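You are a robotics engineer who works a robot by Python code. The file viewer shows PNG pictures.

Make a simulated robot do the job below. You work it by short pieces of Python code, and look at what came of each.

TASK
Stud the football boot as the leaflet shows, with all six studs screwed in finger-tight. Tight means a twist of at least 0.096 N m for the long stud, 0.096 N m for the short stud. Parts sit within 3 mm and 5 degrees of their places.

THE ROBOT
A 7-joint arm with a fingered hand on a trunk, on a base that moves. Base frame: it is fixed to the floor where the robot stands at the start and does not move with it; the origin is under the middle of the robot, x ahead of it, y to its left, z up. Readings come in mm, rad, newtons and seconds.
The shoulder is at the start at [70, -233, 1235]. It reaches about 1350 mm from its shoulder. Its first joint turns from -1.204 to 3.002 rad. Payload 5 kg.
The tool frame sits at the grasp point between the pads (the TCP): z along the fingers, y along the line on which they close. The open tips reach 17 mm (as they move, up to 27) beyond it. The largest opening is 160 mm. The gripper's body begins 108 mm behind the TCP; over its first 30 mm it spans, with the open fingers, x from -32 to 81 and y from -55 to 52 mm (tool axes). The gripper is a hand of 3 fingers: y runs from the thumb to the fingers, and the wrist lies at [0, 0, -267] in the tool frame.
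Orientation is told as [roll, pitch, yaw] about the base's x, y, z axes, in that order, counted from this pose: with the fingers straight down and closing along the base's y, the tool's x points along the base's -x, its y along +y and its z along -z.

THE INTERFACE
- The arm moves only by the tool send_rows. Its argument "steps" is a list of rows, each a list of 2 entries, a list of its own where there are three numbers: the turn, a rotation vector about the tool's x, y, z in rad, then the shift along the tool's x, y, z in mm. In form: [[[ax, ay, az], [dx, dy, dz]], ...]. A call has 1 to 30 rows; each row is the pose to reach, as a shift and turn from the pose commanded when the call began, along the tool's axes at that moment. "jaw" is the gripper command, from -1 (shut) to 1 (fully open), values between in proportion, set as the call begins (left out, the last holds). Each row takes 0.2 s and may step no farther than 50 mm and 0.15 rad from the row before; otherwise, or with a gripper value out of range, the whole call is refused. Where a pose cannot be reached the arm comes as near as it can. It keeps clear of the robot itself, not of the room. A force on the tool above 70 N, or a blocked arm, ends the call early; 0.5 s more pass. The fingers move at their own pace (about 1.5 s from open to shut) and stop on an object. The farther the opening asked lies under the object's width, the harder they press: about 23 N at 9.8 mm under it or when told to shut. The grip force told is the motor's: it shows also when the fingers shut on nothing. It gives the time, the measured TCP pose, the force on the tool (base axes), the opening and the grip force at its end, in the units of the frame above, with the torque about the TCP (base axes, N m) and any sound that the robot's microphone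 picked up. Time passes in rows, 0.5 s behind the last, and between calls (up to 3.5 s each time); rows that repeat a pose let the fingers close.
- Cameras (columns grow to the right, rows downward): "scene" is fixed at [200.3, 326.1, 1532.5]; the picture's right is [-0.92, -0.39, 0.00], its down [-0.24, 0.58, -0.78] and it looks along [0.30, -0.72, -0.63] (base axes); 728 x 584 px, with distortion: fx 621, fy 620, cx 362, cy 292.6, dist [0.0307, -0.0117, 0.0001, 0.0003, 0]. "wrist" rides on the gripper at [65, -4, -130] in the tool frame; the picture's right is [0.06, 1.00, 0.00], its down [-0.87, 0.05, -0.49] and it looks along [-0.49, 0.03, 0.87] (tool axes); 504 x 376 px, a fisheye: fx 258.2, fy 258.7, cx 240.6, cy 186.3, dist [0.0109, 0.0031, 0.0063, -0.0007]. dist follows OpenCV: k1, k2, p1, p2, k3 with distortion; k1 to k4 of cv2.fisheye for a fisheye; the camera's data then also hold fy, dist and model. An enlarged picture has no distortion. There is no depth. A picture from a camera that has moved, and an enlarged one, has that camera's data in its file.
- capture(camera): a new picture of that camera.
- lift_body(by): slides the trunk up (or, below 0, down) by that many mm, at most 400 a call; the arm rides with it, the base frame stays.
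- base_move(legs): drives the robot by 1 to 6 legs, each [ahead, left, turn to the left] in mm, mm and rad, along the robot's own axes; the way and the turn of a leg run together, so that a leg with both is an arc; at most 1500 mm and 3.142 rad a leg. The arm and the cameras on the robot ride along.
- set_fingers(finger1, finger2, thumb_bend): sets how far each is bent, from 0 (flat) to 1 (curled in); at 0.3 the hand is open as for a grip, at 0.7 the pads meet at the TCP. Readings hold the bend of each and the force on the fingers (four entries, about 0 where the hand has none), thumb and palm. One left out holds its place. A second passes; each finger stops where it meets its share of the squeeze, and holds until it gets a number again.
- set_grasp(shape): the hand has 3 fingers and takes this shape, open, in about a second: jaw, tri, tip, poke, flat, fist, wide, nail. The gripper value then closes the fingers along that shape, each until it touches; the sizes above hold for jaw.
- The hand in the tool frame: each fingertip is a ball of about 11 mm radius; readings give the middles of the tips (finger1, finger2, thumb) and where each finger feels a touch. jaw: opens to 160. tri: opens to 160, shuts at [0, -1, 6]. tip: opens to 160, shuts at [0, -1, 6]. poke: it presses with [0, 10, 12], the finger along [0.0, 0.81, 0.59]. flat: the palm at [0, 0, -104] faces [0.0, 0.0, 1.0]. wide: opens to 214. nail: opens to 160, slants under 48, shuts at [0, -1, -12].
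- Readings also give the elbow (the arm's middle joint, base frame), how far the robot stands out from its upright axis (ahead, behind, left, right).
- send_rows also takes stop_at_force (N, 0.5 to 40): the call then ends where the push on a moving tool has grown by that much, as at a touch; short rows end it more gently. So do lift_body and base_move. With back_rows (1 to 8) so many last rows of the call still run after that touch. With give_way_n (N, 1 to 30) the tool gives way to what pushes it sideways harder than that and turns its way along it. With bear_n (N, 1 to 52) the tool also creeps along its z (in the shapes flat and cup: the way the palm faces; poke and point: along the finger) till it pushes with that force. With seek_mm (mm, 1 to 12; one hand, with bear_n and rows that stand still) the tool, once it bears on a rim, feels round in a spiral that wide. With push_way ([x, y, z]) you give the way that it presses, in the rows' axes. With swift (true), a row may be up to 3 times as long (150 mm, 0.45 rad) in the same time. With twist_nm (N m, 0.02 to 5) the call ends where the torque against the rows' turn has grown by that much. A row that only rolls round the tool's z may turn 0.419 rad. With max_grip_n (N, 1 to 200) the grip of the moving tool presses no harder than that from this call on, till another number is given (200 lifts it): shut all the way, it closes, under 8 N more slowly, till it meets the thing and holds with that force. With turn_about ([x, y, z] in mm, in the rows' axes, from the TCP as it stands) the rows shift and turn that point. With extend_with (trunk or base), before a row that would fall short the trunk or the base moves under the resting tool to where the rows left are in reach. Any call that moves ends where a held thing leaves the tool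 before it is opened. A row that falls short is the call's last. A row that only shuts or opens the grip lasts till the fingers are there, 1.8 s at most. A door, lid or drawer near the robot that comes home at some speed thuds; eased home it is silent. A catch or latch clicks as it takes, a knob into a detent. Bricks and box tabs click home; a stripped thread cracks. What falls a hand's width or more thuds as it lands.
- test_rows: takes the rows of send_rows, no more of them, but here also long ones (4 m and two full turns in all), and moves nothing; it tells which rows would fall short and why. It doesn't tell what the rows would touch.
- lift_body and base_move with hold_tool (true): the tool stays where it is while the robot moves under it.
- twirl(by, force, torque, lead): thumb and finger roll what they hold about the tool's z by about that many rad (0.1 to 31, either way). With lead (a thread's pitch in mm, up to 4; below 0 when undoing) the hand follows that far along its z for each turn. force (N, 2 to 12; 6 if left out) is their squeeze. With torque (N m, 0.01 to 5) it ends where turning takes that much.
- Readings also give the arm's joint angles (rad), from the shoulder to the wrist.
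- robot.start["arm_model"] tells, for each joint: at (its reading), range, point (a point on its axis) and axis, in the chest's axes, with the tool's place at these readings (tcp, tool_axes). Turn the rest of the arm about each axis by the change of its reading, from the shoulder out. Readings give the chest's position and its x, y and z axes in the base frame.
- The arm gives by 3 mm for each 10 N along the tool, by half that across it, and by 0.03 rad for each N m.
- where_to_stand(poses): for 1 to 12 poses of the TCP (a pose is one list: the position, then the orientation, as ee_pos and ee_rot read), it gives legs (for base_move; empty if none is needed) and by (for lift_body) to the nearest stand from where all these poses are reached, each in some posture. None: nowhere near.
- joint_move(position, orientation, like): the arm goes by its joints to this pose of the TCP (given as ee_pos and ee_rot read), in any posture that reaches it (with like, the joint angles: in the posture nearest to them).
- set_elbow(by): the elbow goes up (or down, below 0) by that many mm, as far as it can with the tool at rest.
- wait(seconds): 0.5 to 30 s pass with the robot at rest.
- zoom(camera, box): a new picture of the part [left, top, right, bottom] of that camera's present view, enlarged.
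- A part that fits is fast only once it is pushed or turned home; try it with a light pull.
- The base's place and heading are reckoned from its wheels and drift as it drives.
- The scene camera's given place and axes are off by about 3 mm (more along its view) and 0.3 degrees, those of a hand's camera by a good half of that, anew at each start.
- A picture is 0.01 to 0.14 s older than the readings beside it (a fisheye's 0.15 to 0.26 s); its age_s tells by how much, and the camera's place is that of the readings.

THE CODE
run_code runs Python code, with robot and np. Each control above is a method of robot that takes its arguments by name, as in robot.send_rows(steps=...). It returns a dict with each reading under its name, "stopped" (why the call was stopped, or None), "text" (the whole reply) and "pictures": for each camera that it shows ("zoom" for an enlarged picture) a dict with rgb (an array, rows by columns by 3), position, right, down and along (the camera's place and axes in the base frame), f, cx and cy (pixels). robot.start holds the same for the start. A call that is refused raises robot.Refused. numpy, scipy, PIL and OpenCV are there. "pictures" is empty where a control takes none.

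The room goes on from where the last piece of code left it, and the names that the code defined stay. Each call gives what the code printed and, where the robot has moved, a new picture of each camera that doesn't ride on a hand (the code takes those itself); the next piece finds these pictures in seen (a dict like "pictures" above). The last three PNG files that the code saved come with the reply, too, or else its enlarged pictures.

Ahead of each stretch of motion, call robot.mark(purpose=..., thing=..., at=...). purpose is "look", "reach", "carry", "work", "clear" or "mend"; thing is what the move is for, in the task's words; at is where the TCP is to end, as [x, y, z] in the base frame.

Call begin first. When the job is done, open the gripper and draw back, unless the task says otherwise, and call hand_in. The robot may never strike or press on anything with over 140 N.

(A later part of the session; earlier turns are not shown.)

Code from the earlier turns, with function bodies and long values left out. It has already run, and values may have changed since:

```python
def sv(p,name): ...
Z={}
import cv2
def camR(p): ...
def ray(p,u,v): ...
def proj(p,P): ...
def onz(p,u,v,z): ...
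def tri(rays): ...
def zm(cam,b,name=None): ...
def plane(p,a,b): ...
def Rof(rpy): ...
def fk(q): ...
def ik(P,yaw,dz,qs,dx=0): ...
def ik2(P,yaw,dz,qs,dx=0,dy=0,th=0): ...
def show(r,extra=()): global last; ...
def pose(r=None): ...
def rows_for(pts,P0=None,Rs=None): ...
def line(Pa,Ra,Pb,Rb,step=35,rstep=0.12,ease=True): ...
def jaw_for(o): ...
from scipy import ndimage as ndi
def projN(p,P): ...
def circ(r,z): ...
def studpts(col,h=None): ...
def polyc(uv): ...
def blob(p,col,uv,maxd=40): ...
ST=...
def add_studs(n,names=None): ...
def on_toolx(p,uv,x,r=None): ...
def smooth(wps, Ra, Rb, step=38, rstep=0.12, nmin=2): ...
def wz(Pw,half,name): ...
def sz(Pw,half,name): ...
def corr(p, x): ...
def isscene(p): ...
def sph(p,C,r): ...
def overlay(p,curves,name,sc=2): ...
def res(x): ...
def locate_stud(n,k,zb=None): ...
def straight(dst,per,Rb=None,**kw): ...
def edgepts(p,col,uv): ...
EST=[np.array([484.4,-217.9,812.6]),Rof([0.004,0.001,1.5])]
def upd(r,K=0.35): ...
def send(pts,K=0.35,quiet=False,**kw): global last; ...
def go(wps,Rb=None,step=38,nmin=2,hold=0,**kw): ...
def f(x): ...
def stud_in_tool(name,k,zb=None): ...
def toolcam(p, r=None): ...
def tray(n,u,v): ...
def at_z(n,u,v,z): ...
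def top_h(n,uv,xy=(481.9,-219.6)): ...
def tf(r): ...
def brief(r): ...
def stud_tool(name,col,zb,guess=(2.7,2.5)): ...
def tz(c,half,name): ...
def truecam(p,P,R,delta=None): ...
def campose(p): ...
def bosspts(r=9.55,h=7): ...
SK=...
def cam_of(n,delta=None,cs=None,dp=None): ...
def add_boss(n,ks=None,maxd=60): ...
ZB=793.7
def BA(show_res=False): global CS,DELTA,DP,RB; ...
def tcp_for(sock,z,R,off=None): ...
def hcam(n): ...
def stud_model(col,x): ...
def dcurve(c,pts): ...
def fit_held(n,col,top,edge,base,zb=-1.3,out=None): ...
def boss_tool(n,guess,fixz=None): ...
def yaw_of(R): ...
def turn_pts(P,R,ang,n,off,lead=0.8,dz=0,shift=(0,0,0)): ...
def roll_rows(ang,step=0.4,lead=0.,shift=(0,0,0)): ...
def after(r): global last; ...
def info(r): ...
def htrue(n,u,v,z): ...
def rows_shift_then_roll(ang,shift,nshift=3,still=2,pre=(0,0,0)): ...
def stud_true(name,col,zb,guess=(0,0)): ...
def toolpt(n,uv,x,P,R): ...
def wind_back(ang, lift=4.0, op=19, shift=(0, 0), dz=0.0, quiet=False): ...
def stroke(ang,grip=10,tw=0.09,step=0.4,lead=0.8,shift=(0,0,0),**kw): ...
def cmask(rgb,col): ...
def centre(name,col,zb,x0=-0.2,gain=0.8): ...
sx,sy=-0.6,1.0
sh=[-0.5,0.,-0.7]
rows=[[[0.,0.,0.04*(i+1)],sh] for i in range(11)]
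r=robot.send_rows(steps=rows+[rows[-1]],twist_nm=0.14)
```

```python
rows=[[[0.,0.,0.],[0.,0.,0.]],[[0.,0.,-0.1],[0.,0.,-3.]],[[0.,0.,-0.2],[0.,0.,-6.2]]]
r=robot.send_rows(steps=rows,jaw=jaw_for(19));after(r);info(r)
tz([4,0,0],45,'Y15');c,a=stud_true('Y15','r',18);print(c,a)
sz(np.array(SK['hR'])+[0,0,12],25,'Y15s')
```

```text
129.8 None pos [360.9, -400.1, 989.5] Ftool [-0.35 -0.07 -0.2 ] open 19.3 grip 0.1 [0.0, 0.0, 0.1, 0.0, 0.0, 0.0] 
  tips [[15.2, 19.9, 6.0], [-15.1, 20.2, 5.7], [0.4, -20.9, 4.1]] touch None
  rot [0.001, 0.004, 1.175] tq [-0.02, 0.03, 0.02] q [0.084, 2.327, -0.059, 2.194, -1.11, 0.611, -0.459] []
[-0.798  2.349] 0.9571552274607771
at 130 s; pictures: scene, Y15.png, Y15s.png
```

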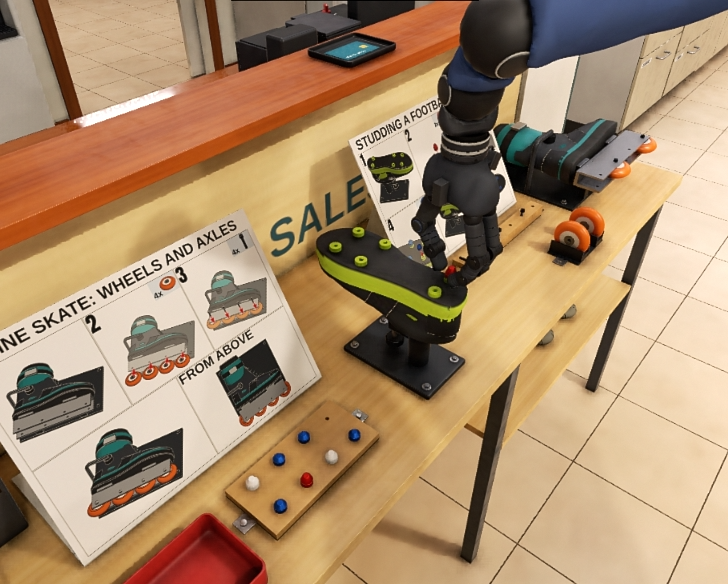

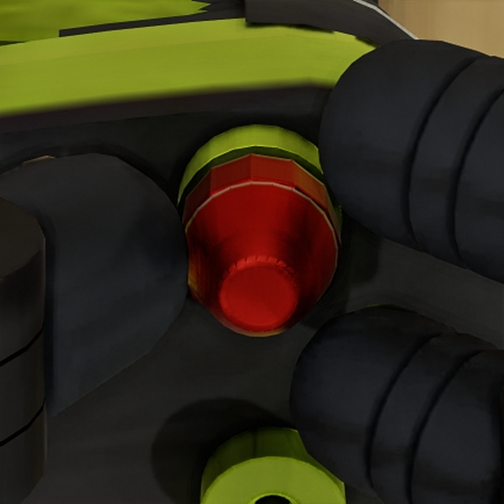

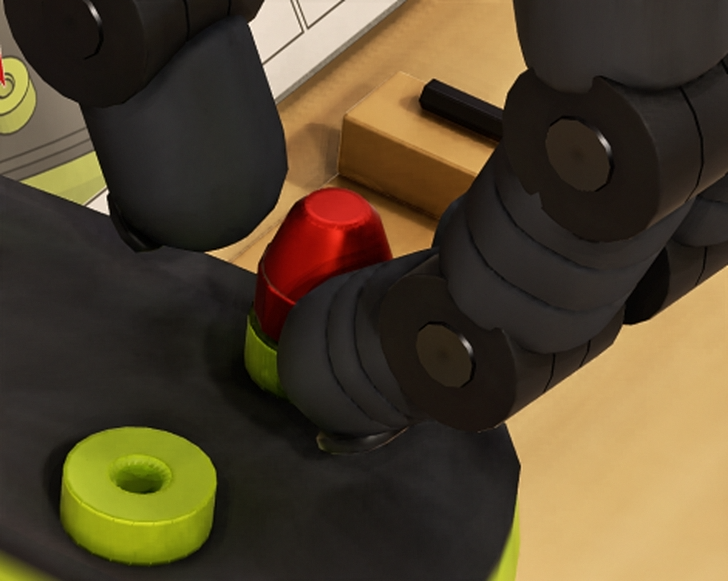

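```python
r=robot.send_rows(steps=[[[0.,0.,0.],[-0.5,0.3,0.]]]*5,jaw=-1,max_grip_n=24);after(r);info(r)
rows=[[[0.,0.,0.],[0.,0.,1.5]],[[0.,0.,0.],[0.,0.,2.5]]]+[[[0.,0.,0.04*(i+1)],[0.,0.,2.5]] for i in range(12)]
r=robot.send_rows(steps=rows+[rows[-1]],twist_nm=0.14,turn_about=[0,2,0]);after(r);info(r)
tz([4,0,0],45,'Y16');sz(np.array(SK['hR'])+[0,0,12],25,'Y16s')
```

```text
131.7 None pos [363.3, -401.0, 989.1] Ftool [ 0.67 -6.32 -1.94] open 2.3 grip 23.2 [7.7, 10.6, 0.0, 0.0, 16.9, 0.0] 
  tips [[14.5, -1.0, 0.5], [-15.9, 8.4, 3.9], [-0.1, -11.8, 4.1]] touch [[7.5, 0.4, 4.2], [-9.4, 5.4, 10.8], [0.0, -4.0, 6.8]]
  rot [-0.001, 0.002, 1.175] tq [0.04, -0.03, 0.0] q [0.087, 2.325, -0.059, 2.192, -1.11, 0.611, -0.459] []
135.0 None pos [364.4, -402.4, 989.7] Ftool [ -5.56 -12.59  -3.79] open 0.0 grip 22.6 [0.0, 0.0, 0.1, 0.0, 20.3, 0.1] 
  tips [[15.3, -4.0, -0.2], [-15.7, -0.3, 1.6], [0.0, -10.0, 2.0]] touch [None, None, [0.2, -2.8, 4.9]]
  rot [-0.005, -0.009, 0.696] tq [-0.06, -0.08, 0.04] q [0.094, 2.292, -0.04, 2.189, -1.148, 0.599, 0.007] []
at 135 s; pictures: scene, Y16.png, Y16s.png
```

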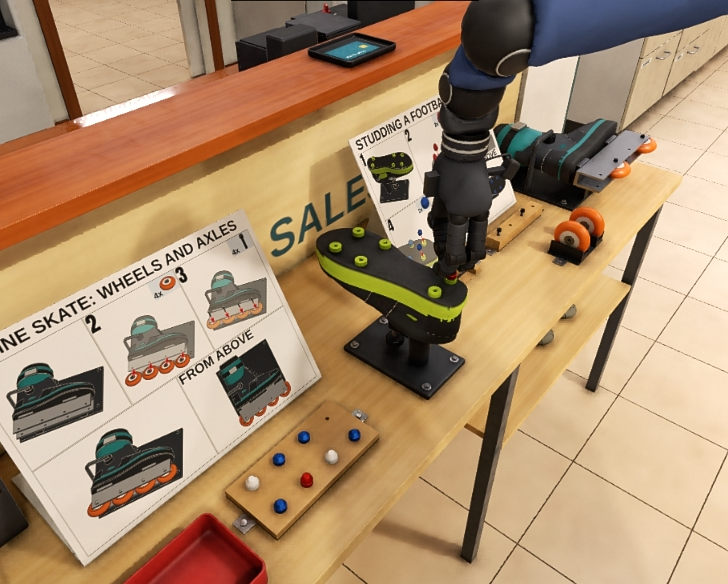

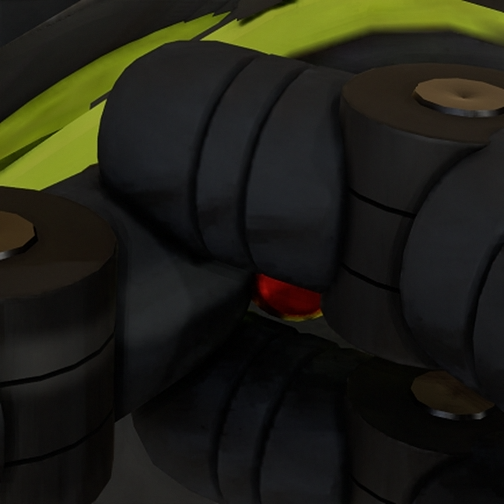

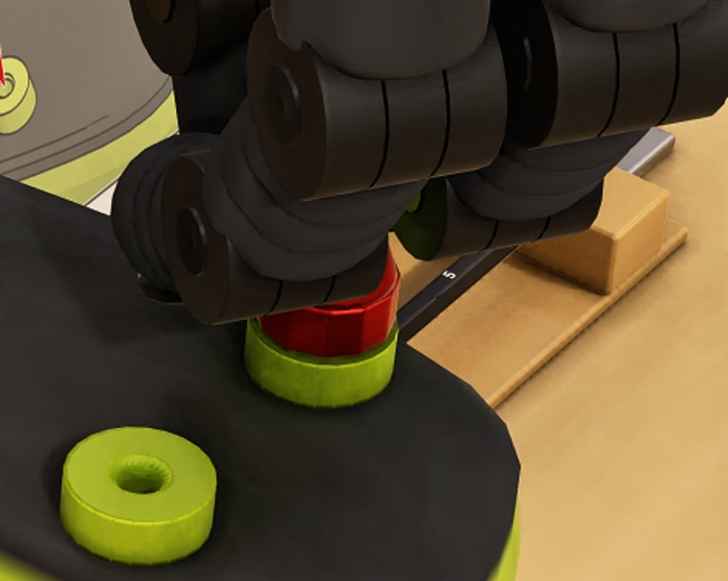

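```python
robot.mark(purpose='mend',thing='first long (red) stud',at=[360,-400,985])
rows=[[[0.,0.,0.],[0.,0.,-2.]],[[0.,0.,0.],[0.,0.,-2.]],[[0.,0.,-0.14],[0.,0.,-1.]],[[0.,0.,-0.28],[0.,0.,1.]],[[0.,0.,-0.4],[0.,0.,2.2]]]
r=robot.send_rows(steps=rows,jaw=jaw_for(20));after(r);info(r)
tz([4,0,0],45,'Y17');c,a=stud_true('Y17','r',13.3);print(c,a)
```

```text
136.5 None pos [361.9, -401.2, 986.3] Ftool [ 0.85 -0.32  0.5 ] open 20.7 grip 0.0 [0.1, 0.1, 0.0, 0.0, 0.0, 0.0] 
  tips [[15.1, 21.0, 6.0], [-14.9, 21.5, 7.1], [-0.4, -22.3, 5.6]] touch None
  rot [-0.002, -0.001, 1.098] tq [0.01, 0.0, 0.01] q [0.084, 2.311, -0.054, 2.196, -1.121, 0.6, -0.382] []
[-0.341  1.926] 0.9688780613170351
at 136 s; pictures: scene, Y17.png
```

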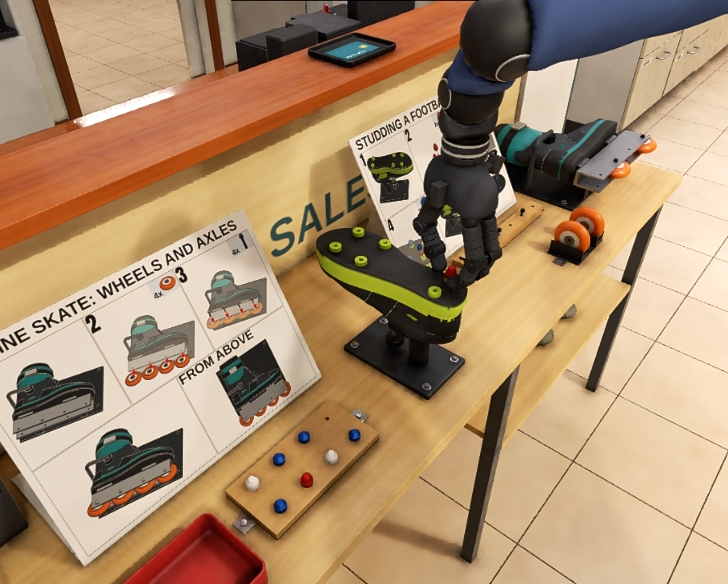

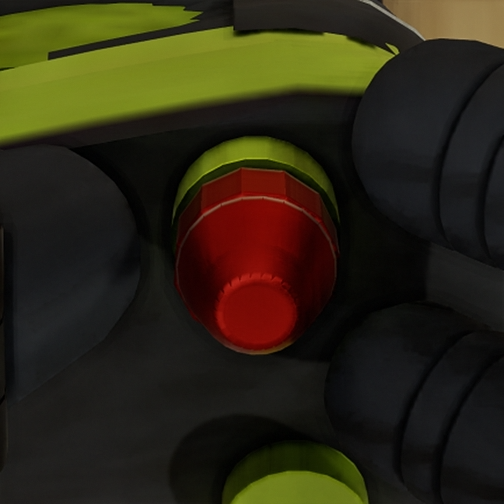

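```python
robot.mark(purpose='work',thing='first long (red) stud',at=[362,-401,985])
r=robot.send_rows(steps=[[[0.,0.,0.],[-1.0,-0.7,0.8]]]*4,jaw=-1,max_grip_n=16);after(r);info(r)
```

```text
137.7 None pos [363.5, -399.5, 985.6] Ftool [ 0.12 -0.27 -0.41] open 3.1 grip 11.3 [5.6, 3.6, 0.0, 0.1, 9.9, 0.1] 
  tips [[15.4, 11.8, 7.5], [-14.9, 10.2, 5.9], [0.0, -14.9, 5.3]] touch [[8.5, 9.0, 6.9], [-8.3, 7.0, 6.0], [0.0, -5.1, 5.8]]
  rot [-0.005, 0.0, 1.097] tq [0.04, -0.01, 0.0] q [0.08, 2.313, -0.051, 2.196, -1.121, 0.6, -0.377] []
at 138 s; pictures: scene
```

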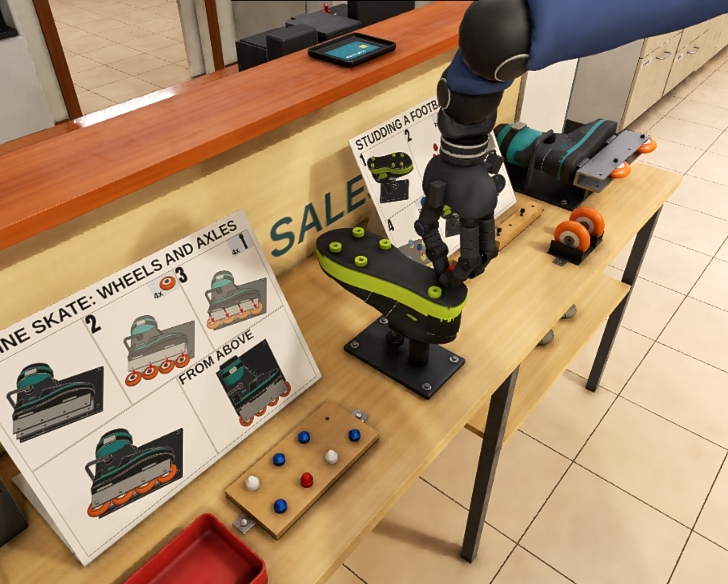

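```python
rows=[[[0.,0.,0.],[0.,0.,0.]]]+[[[0.,0.,0.035*(i+1)],[0.,0.,0.]] for i in range(12)]
r=robot.send_rows(steps=rows+[rows[-1]],twist_nm=0.13,turn_about=[0.3,3,0]);after(r);info(r)
tz([4,0,0],45,'Y18');overlay(Z['Y18'],[],'o.png')
```

```text
139.4 stopped in row 6: the torque grew by the amount asked; the commanded pose is now the measured one pos [363.2, -399.8, 985.5] Ftool [-3.13 -2.57  0.23] open 3.3 grip 16.2 [15.3, 9.4, 0.1, 0.1, 15.9, 0.0] 
  tips [[14.9, 12.2, 5.7], [-14.7, 7.8, 5.0], [0.0, -14.9, 5.3]] touch [[8.4, 9.4, 5.9], [-7.7, 6.1, 4.6], [0.0, -4.6, 4.7]]
  rot [0.0, -0.009, 0.962] tq [0.0, -0.04, 0.08] q [0.087, 2.299, -0.049, 2.192, -1.131, 0.6, -0.251] []
at 139 s; pictures: scene, Y18.png, o.png
```

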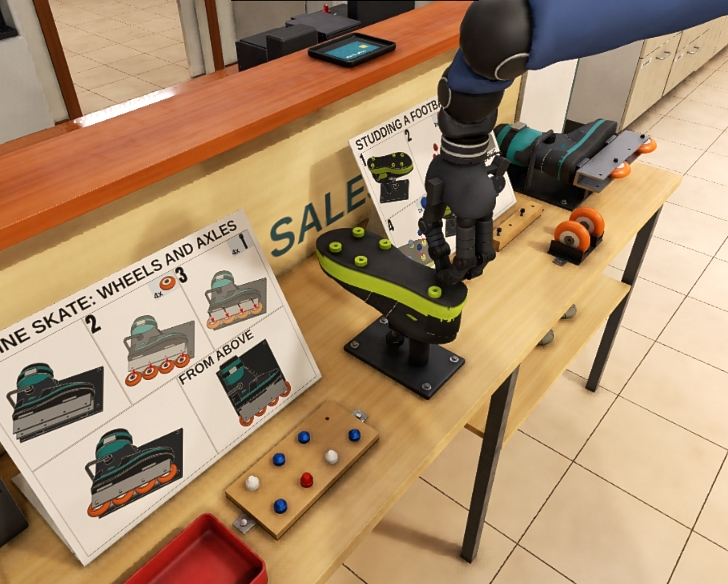

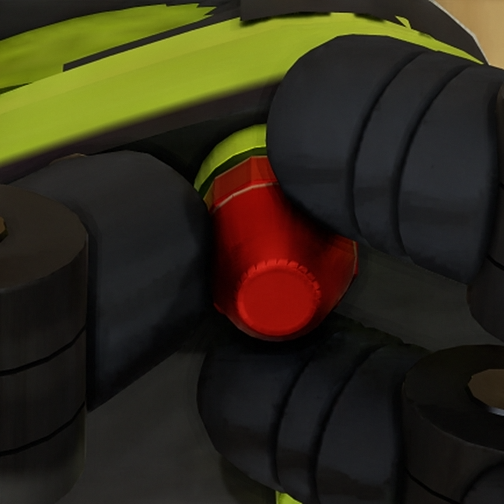

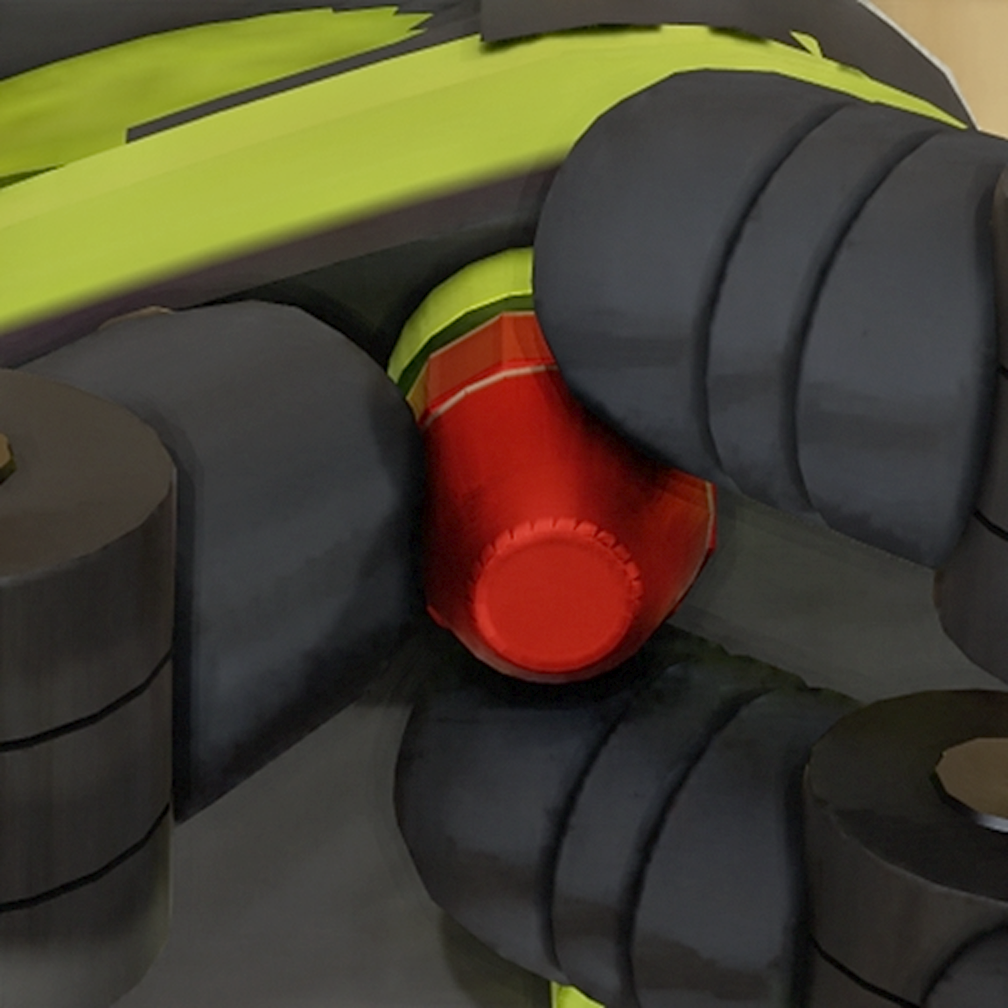

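```python
rows=[[[0.,0.,0.03],[0.,0.,0.]]]+[[[0.,0.,0.06],[0.,0.,0.]]]*4
r=robot.send_rows(steps=rows,turn_about=[0.3,3,0]);after(r);info(r);print(r['text'][:420])
r=robot.wait(seconds=0.5);print(r['ft_torque'],r['mean force'],r['touch'])
tz([4,0,0],45,'Y19')
```

```text
140.6 None pos [363.1, -400.0, 985.5] Ftool [-1.26 -3.62  0.09] open 3.3 grip 16.1 [17.8, 8.7, 0.0, 0.0, 16.3, 0.0] 
  tips [[14.9, 12.2, 5.7], [-14.7, 7.8, 5.0], [0.0, -14.9, 5.3]] touch [[7.8, 10.1, 6.2], [-7.0, 5.6, 5.7], [0.9, -5.1, 4.6]]
  rot [-0.001, -0.009, 0.907] tq [-0.02, -0.01, 0.16] q [0.087, 2.295, -0.045, 2.194, -1.134, 0.599, -0.194] []
t: 140.6
ee_pos: [363.1, -400.0, 985.5]
ee_rot: [-0.001, -0.009, 0.907]
wrist_force: [3.4, -2.1, -0.8]
mean force: [3.63, -1.24, -0.08]
ft_torque: [-0.02, -0.01, 0.16]
opening: 3.3
finger_force: 16.1
shape: tip
bend: [0.69, 0.71, 0.69]
finger forces: [17.8, 8.7, 0.0, 0.0, 16.3, 0.0]
fingertips: [[14.9, 12.2, 5.7], [-14.7, 7.8, 5.0], [0.0, -14.9, 5.3]]
touch: [[7.8, 10.1, 6.2], [-7.0, 5.6, 5.7], [0.9, -5.1, 4.6]]
join
[-0.01, -0.08, 0.17] [3.63, -1.42, -0.52] [[7.9, 9.9, 6.4], [-7.3, 6.9, 4.8], [1.0, -4.3, 5.0]]
at 141 s; pictures: scene, Y19.png
```

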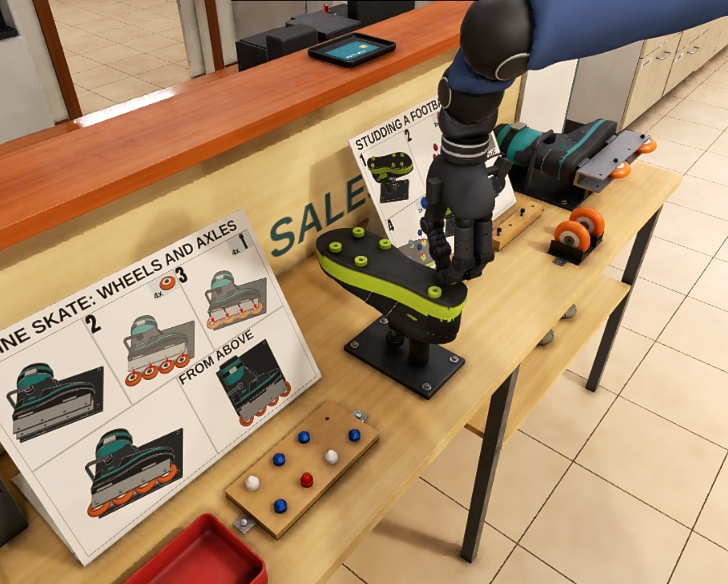

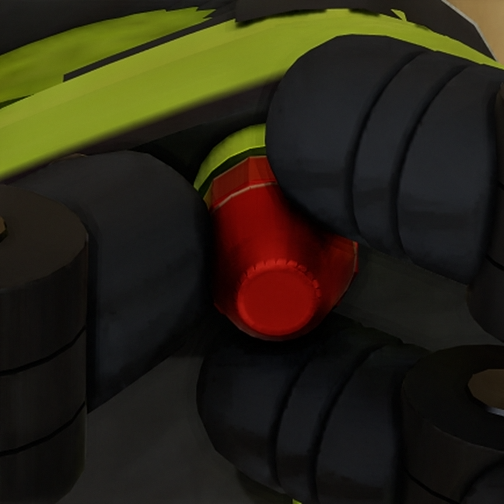

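```python
ZS=972.0
for k in SK: SK[k][2]=ZS
def release_up(thing,zt=1022,op=26):
    robot.mark(purpose='clear',thing=thing,at=[float(EST[0][0]),float(EST[0][1]),zt])
    h=zt-EST[0][2]
    rows=[[[0.,0.,0.],[0.,0.,0.]]]+[[[0.,0.,0.],[0.,0.,-h*s]] for s in (0.2,0.65,1.)]
    r=robot.send_rows(steps=rows,jaw=jaw_for(op));after(r);return r
POFF=np.array([0.,2.4,0.])
def hover_pick(k,yaw,thing,via,z=822):
    Rb=Rof([0,0,yaw]);tg=tcp_for(ST[k],z,Rb,POFF)
    robot.mark(purpose='reach',thing=thing,at=[float(tg[0]),float(tg[1]),792.])
    pts=smooth([EST[0]]+via+[tg+[0,0,70],tg],EST[1],Rb,step=36)
    t=robot.test_rows(steps=rows_for(pts,*EST))['text']
    if not t.startswith('every row'): raise RuntimeError(t)
    r=send(pts+[pts[-1]],jaw=jaw_for(16),quiet=True);info(r);return r
r=release_up('first long (red) stud')
r=robot.set_grasp(shape='nail');after(r)
sz(np.array(SK['hR'])+[0,0,8],18,'Z1s')
r=hover_pick('r2',1.85,'second long (red) stud',[[400,-280,1020]])
tz([6,3,10],70,'a1');print(stud_true('Q_r1','r',-1.6,(0,3)),stud_true('a1','r',EST[0][2]-ZB,(0,2.4)),EST[0])
sz([*ST['r2'],815],45,'a1s')
```

```text
147.5 None pos [460.3, -102.8, 823.3] Ftool [-0.2  -0.05  0.9 ] open 15.6 grip 0.1 [0.0, 0.1, 0.1, 0.0, 0.1, 0.1] 
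  tips [[14.7, 17.2, -10.5], [-15.3, 19.0, -10.8], [-0.2, -19.6, -13.0]] touch None
  rot [0.001, 0.004, 1.844] tq [0.03, 0.01, 0.01] q [-0.761, 2.436, 0.737, 2.269, -1.023, 0.297, -0.45] []
(array([1.206, 3.353]), np.float64(1.0850210175022652)) (array([2.827, 1.406]), np.float64(0.9983610008992773)) [ 461.241 -104.47   822.455]
at 148 s; pictures: scene, Z1s.png, a1.png, a1s.png
```

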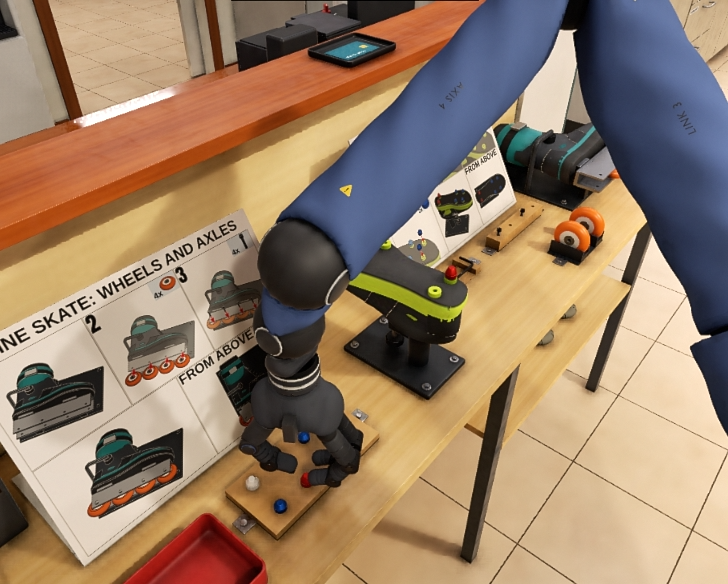

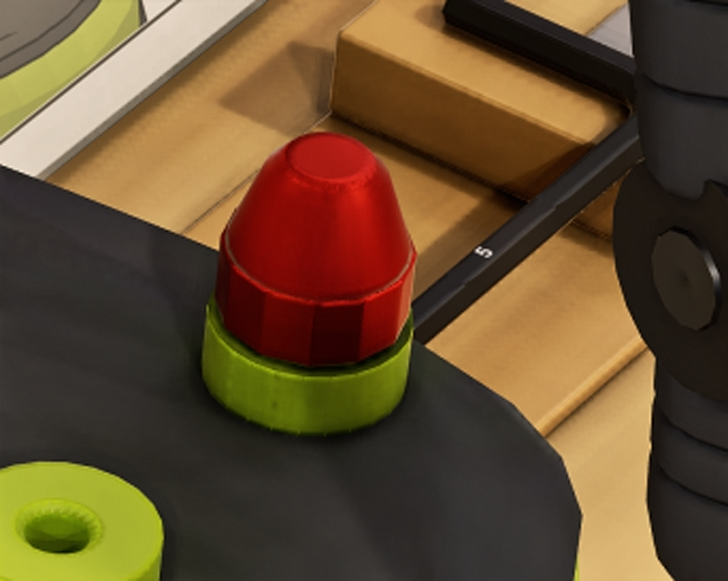

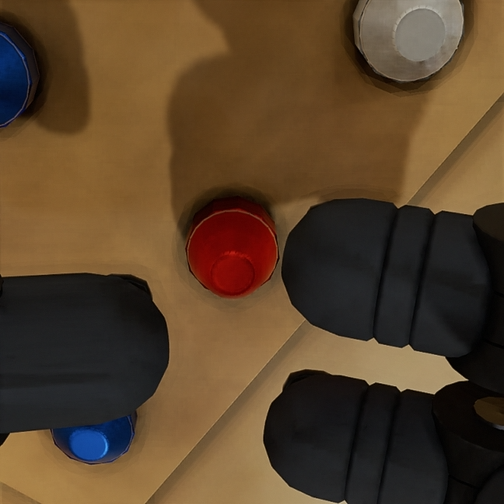

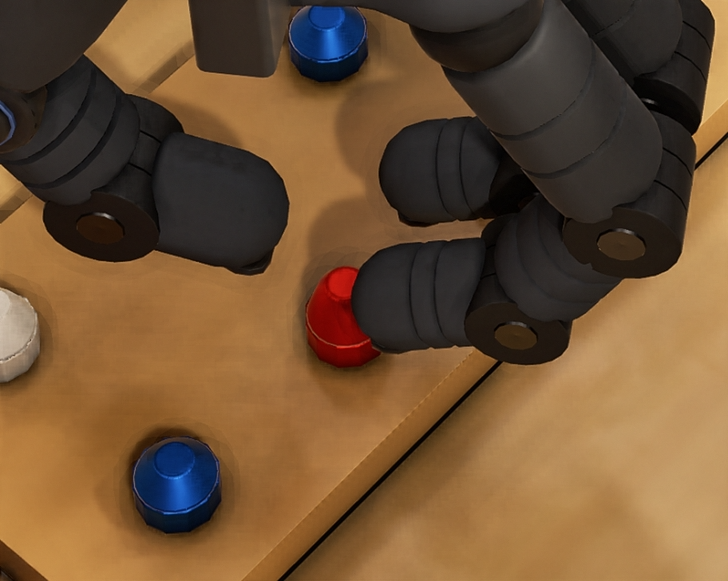

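```python
STRICT=[True]
def cmask(rgb,col):
    a=cv2.GaussianBlur(np.asarray(rgb).astype(np.float32),(0,0),0.8);r,g,b=a[...,0],a[...,1],a[...,2]
    if col=='r':
        k=2.9 if STRICT[0] else 1.9
        m=(r>k*g)&(r>1.7*b)&(r>14)&ndi.binary_dilation((r>3.5*g)&(r>2.5*b)&(r>35),iterations=14)
    elif col=='b':
        core=ndi.binary_dilation((b>2.2*r)&(b>r+14),iterations=8)
        m=((b>0.9*r)&core) if STRICT[0] else ((b>1.6*r)&(b>0.95*g)&(b>r+5)&core)
    elif col=='g': m=(g>1.0*r)&(g>1.8*b)&(g>30)
    return ndi.binary_fill_holes(ndi.binary_closing(ndi.binary_opening(m),iterations=2))
zb=EST[0][2]-ZB
print(stud_true('Q_r1','r',-1.6,(0,3)),htrue('Q_r1',244,286,-19.6));print(stud_true('a1','r',zb,(0,2.4)),htrue('a1',233,273,zb-18))
```

```text
(array([1.014, 3.347]), np.float64(0.9867836076077887)) [  1.716   3.285 -19.6  ]
(array([2.835, 1.411]), np.float64(0.9191793094060365)) [ 3.575  1.519 10.755]
at 148 s; pictures: none, as the robot has not moved
```

```python
PT=np.array([1.0,2.6])
def down_to_board(d,h):
    zs=[5,10,15,20,h-5.5]+list(np.arange(h-4,h+3.5,0.9))
    rows=[[[0.,0.,0.],[float(d[0]),float(d[1]),float(z)]] for z in zs]
    r=robot.send_rows(steps=rows,stop_at_force=4);after(r);info(r);return r
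r=down_to_board(np.array([2.835,1.411])-PT,EST[0][2]-792.2)
tz([2,3,-15],50,'a2');c,a=stud_true('a2','r',-1.4,(0,2.4));print(c,a)
```

```text
150.5 stopped in row 12: the force on the tool changed by as much as was asked; the commanded pose now lies on the row's line, as far along as the tool got pos [460.5, -104.7, 794.1] Ftool [-0.62  0.03 -2.3 ] open 16.0 grip 0.1 [0.9, 0.5, 0.1, 0.0, 0.2, 0.0] 
  tips [[14.6, 19.5, -12.3], [-15.5, 18.9, -12.1], [-0.2, -19.6, -13.0]] touch [[15.4, 18.4, -1.2], [-14.9, 19.3, -1.0], None]
  rot [0.001, 0.004, 1.844] tq [0.03, -0.02, -0.01] q [-0.808, 2.443, 0.714, 2.267, -0.993, 0.241, -0.45] []
[1.173 2.262] 0.9596554086804703
at 151 s; pictures: scene, a2.png
```

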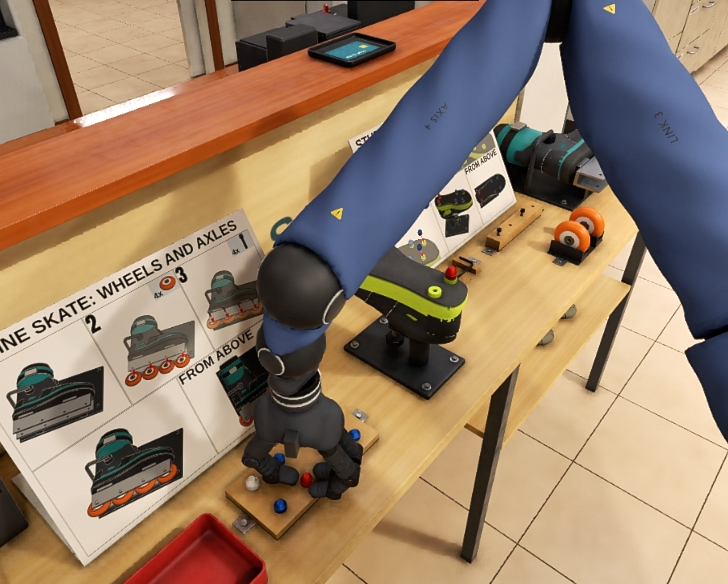

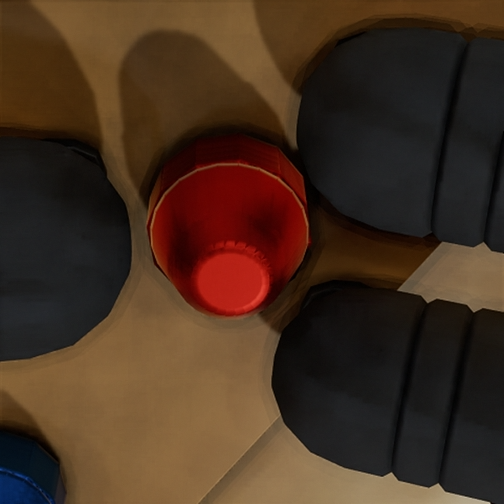

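```python
def shut_on_board(d=(0,0)):
    r=robot.send_rows(steps=[[[0.,0.,0.],[float(d[0]),float(d[1]),0.]]]*6,jaw=-1,max_grip_n=10,bear_n=6);after(r);info(r);return r
def first_lift(thing,fy=0.,fx=0.):
    robot.mark(purpose='carry',thing=thing,at=[float(EST[0][0]),float(EST[0][1]),float(EST[0][2]+6)])
    rows=[[[0.,0.,0.],[float(fx*min(1,d/3)),float(fy*min(1,d/3)),-float(d)]] for d in (1.2,2.6,4,5.2,6.5,8,8)]
    r=robot.send_rows(steps=rows);after(r);info(r);return r
r=shut_on_board((0.2,-0.2));F=tf(r);tz([2,3,-15],50,'a3')
if abs(F[0])<1.2 and abs(F[1])<2:
    r=first_lift('second long (red) stud',fy=0.6*F[1],fx=0.4*F[0]);tz([2,3,-15],50,'a4')
```

```text
152.3 None pos [461.9, -106.1, 790.8] Ftool [-0.33  0.24 -4.7 ] open 5.9 grip 10.0 [7.8, 3.9, 0.0, 0.0, 8.6, 0.0] 
  tips [[15.0, 13.1, -13.1], [-14.3, 11.0, -12.3], [0.2, -13.7, -13.0]] touch [[11.7, 8.6, -5.7], [-9.0, 7.8, -8.7], [1.0, -6.5, -10.4]]
  rot [0.001, 0.006, 1.844] tq [-0.03, 0.06, -0.02] q [-0.81, 2.445, 0.712, 2.265, -0.993, 0.239, -0.452] []
153.8 None pos [462.0, -106.6, 798.2] Ftool [-0.05 -0.95 -0.1 ] open 2.9 grip 9.9 [4.8, 4.7, 0.1, 0.1, 5.4, 0.0] 
  tips [[14.9, 11.6, -13.0], [-14.1, 9.1, -13.1], [-0.3, -13.5, -13.5]] touch [[7.7, 6.0, -8.1], [-8.3, 6.5, -8.0], [0.3, -5.3, -6.6]]
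  rot [0.001, 0.004, 1.844] tq [0.0, -0.04, 0.0] q [-0.798, 2.442, 0.712, 2.267, -0.995, 0.25, -0.454] []
at 154 s; pictures: scene, a3.png, a4.png
```

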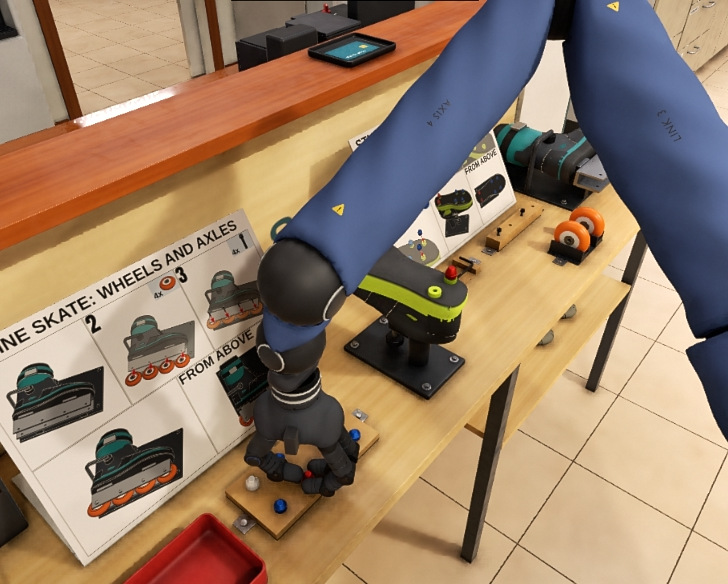

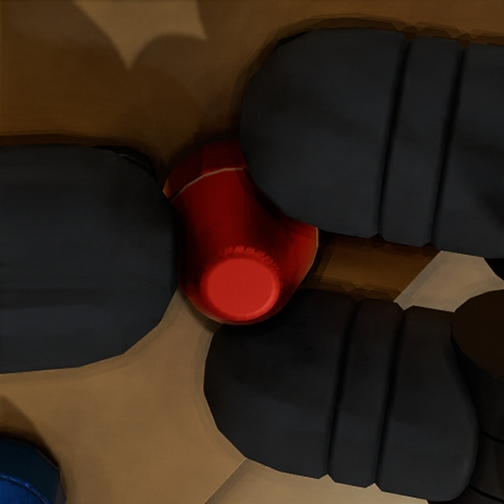

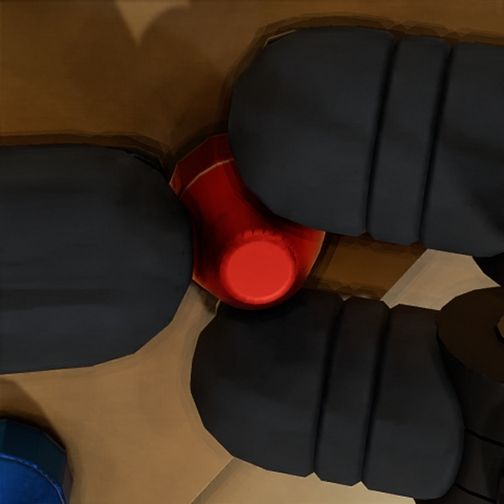

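```python
robot.mark(purpose='mend',thing='second long (red) stud',at=[462,-106,792])
rows=[[[0.,0.,0.],[0.,-0.7,1.5]],[[0.,0.,0.],[0.,-0.9,2.8]]]+[[[0.,0.,0.],[0.,-0.9,float(z)]] for z in np.arange(3.6,9.5,0.8)]
r=robot.send_rows(steps=rows,jaw=jaw_for(14),stop_at_force=6);after(r);info(r)
tz([2,3,-15],50,'a5');c,a=stud_true('a5','r',-1.5,(0,2.4));print(c,a)
```

```text
156.0 stopped in row 8: the force on the tool changed by as much as was asked; the commanded pose now lies on the row's line, as far along as the tool got pos [463.6, -105.1, 793.0] Ftool [-0.19 -0.05 -1.6 ] open 14.3 grip 0.0 [0.5, 0.6, 0.0, 0.0, 0.3, 0.0] 
  tips [[15.2, 17.3, -10.7], [-15.7, 17.4, -12.5], [-0.1, -18.9, -12.6]] touch [[15.3, 17.2, -1.1], [-15.2, 17.7, -1.2], [-0.1, -18.7, -1.8]]
  rot [0.001, 0.004, 1.844] tq [0.0, 0.0, 0.0] q [-0.805, 2.447, 0.709, 2.265, -0.99, 0.243, -0.452] []
[1.096 4.485] 0.9455097447075185
at 156 s; pictures: scene, a5.png
```

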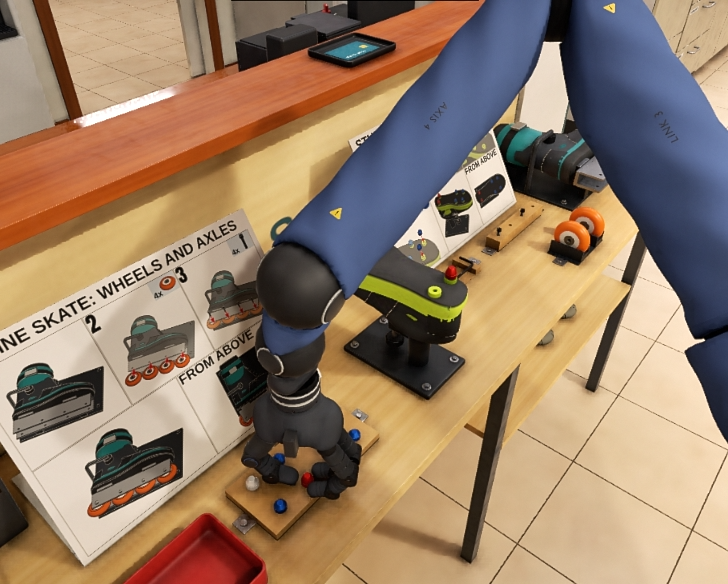

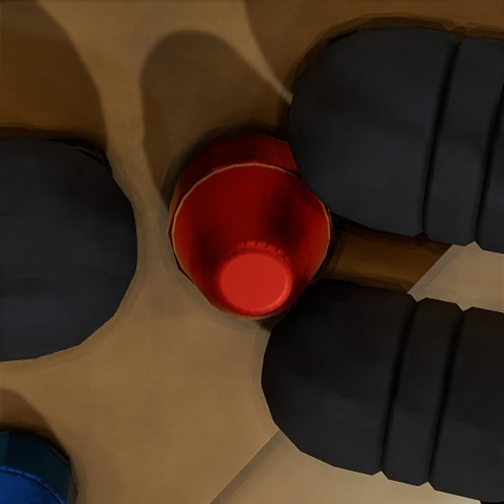

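```python
def shut_on_board(d=(0,0),n=8):
    r=robot.send_rows(steps=[[[0.,0.,0.],[float(d[0]),float(d[1]),0.]]]*n,jaw=-1,max_grip_n=10,bear_n=6);after(r);info(r);return r
r=shut_on_board((0.1,0.8));F=tf(r);tz([2,3,-15],50,'a6')
```

```text
158.5 None pos [461.6, -105.4, 792.0] Ftool [-0.24  0.96 -5.78] open 4.8 grip 10.4 [9.6, 3.2, 0.1, 0.1, 7.3, 0.0] 
  tips [[14.2, 11.8, -12.3], [-14.5, 11.2, -12.8], [0.3, -13.8, -14.7]] touch [[11.3, 8.2, -6.9], [-8.5, 8.4, -9.3], [-1.2, -4.8, -10.9]]
  rot [0.002, 0.004, 1.843] tq [-0.05, 0.05, -0.05] q [-0.806, 2.449, 0.707, 2.265, -0.99, 0.241, -0.45] []
at 158 s; pictures: scene, a6.png
```

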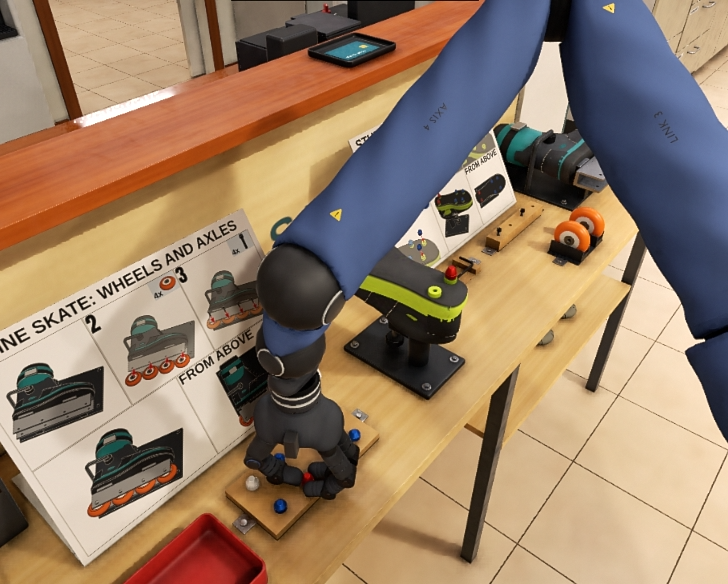

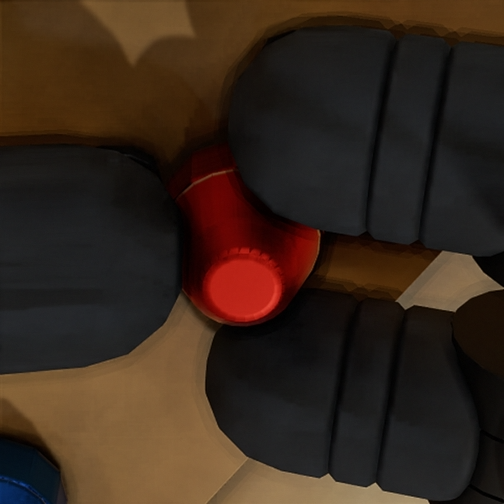

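```python
robot.mark(purpose='carry',thing='second long (red) stud',at=[462,-106,797])
def ease_off(F,h=4.6):
    rows=[[[0.,0.,0.],[float(0.4*F[0]*min(1,d/3)),float(0.7*F[1]*min(1,d/3)),-float(d)]] for d in list(np.linspace(1,h,5))+[h,h]]
    r=robot.send_rows(steps=rows);after(r);info(r);return r
r=ease_off(F);tz([2,3,-15],50,'a7')
```

```text
160.3 None pos [461.6, -105.5, 795.0] Ftool [ 1.8  -0.96 -1.07] open 2.3 grip 9.7 [3.9, 2.4, 0.0, 0.1, 5.3, 0.0] 
  tips [[15.2, 9.6, -13.6], [-14.8, 9.3, -12.7], [0.3, -13.8, -14.7]] touch [[7.4, 4.7, -7.8], [-8.3, 6.5, -9.1], [0.2, -5.1, -6.9]]
  rot [0.001, 0.002, 1.844] tq [0.01, 0.0, 0.02] q [-0.801, 2.447, 0.709, 2.267, -0.99, 0.244, -0.45] []
at 160 s; pictures: scene, a7.png
```

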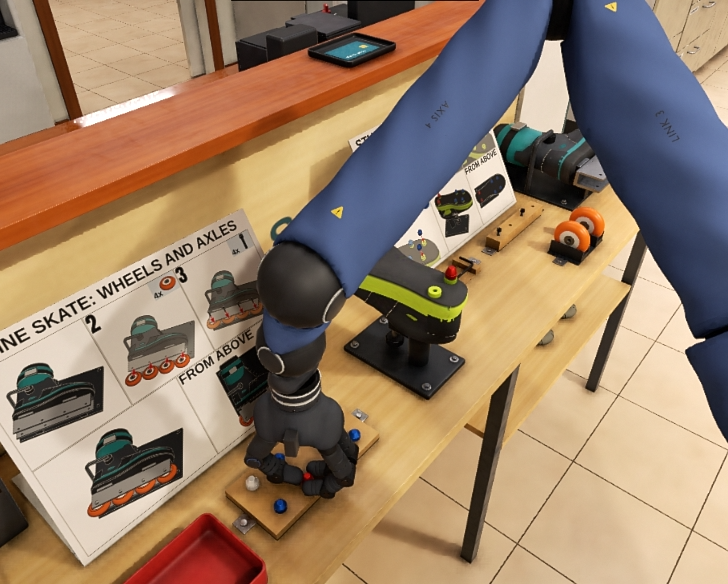

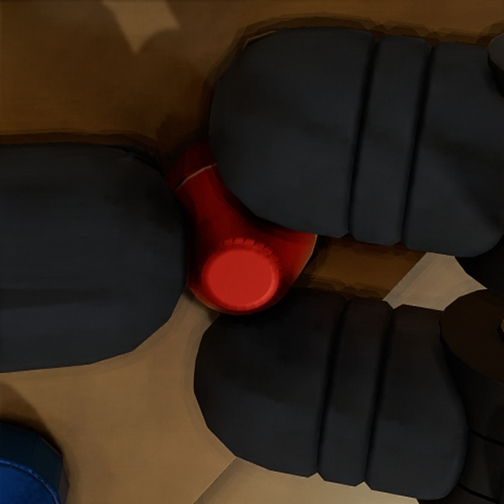

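```python
rows=[[[0.,0.,0.],[1.1,-0.55,0.]]]*2+[[[0.,0.,0.],[1.1,-0.55,-float(d)]] for d in (1,2,3,4,4,4)]
r=robot.send_rows(steps=rows);after(r);info(r);tz([2,3,-15],50,'a8');sz([*ST['r2'],812],22,'a8s')
```

```text
162.0 None pos [461.4, -105.9, 798.3] Ftool [-0.86 -1.71  0.96] open 0.0 grip 9.7 [3.5, 4.9, 0.0, 0.1, 7.1, 0.0] 
  tips [[15.4, 7.8, -13.2], [-14.9, 8.7, -12.1], [-0.3, -12.8, -13.3]] touch [[6.9, 5.9, -9.3], [-8.4, 4.7, -7.8], [-0.8, -5.0, -4.7]]
  rot [0.001, 0.002, 1.844] tq [0.0, -0.02, -0.01] q [-0.792, 2.443, 0.707, 2.267, -0.991, 0.251, -0.452] []
at 162 s; pictures: scene, a8.png, a8s.png
```

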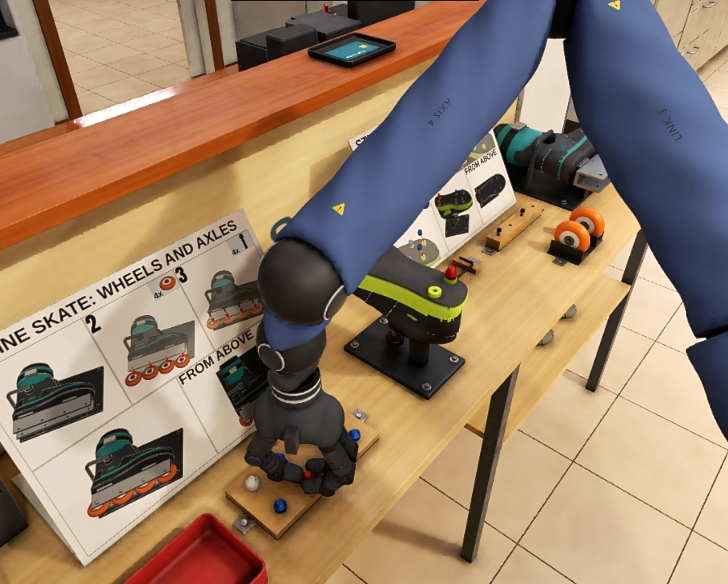

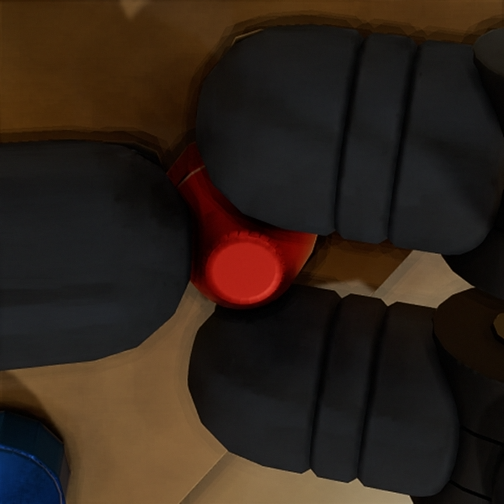

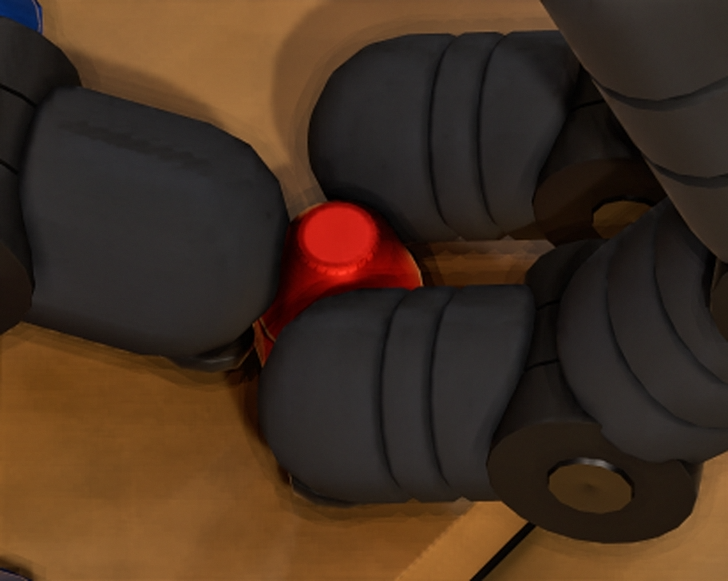

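```python
rows=[[[0.,0.,0.],[-0.35,-1.1,0.]]]*2+[[[0.,0.,0.],[-0.35,-1.1,-float(d)]] for d in (1,2,2.5,2.5,2.5)]
r=robot.send_rows(steps=rows);after(r);info(r);tz([2,3,-15],50,'a9');sz([*ST['r2'],812],22,'a9s')
```

```text
163.5 None pos [463.3, -106.1, 800.6] Ftool [-0.21 -0.54 -0.03] open 0.0 grip 10.2 [4.1, 5.4, 0.1, 0.0, 6.3, 0.0] 
  tips [[15.4, 7.8, -13.2], [-14.9, 8.7, -12.1], [-0.3, -12.8, -13.3]] touch [[6.6, 6.0, -9.9], [-7.7, 5.9, -8.5], [-0.6, -4.0, -6.2]]
  rot [0.001, 0.002, 1.844] tq [0.01, 0.01, -0.01] q [-0.789, 2.445, 0.707, 2.264, -0.991, 0.257, -0.454] []
at 164 s; pictures: scene, a9.png, a9s.png
```

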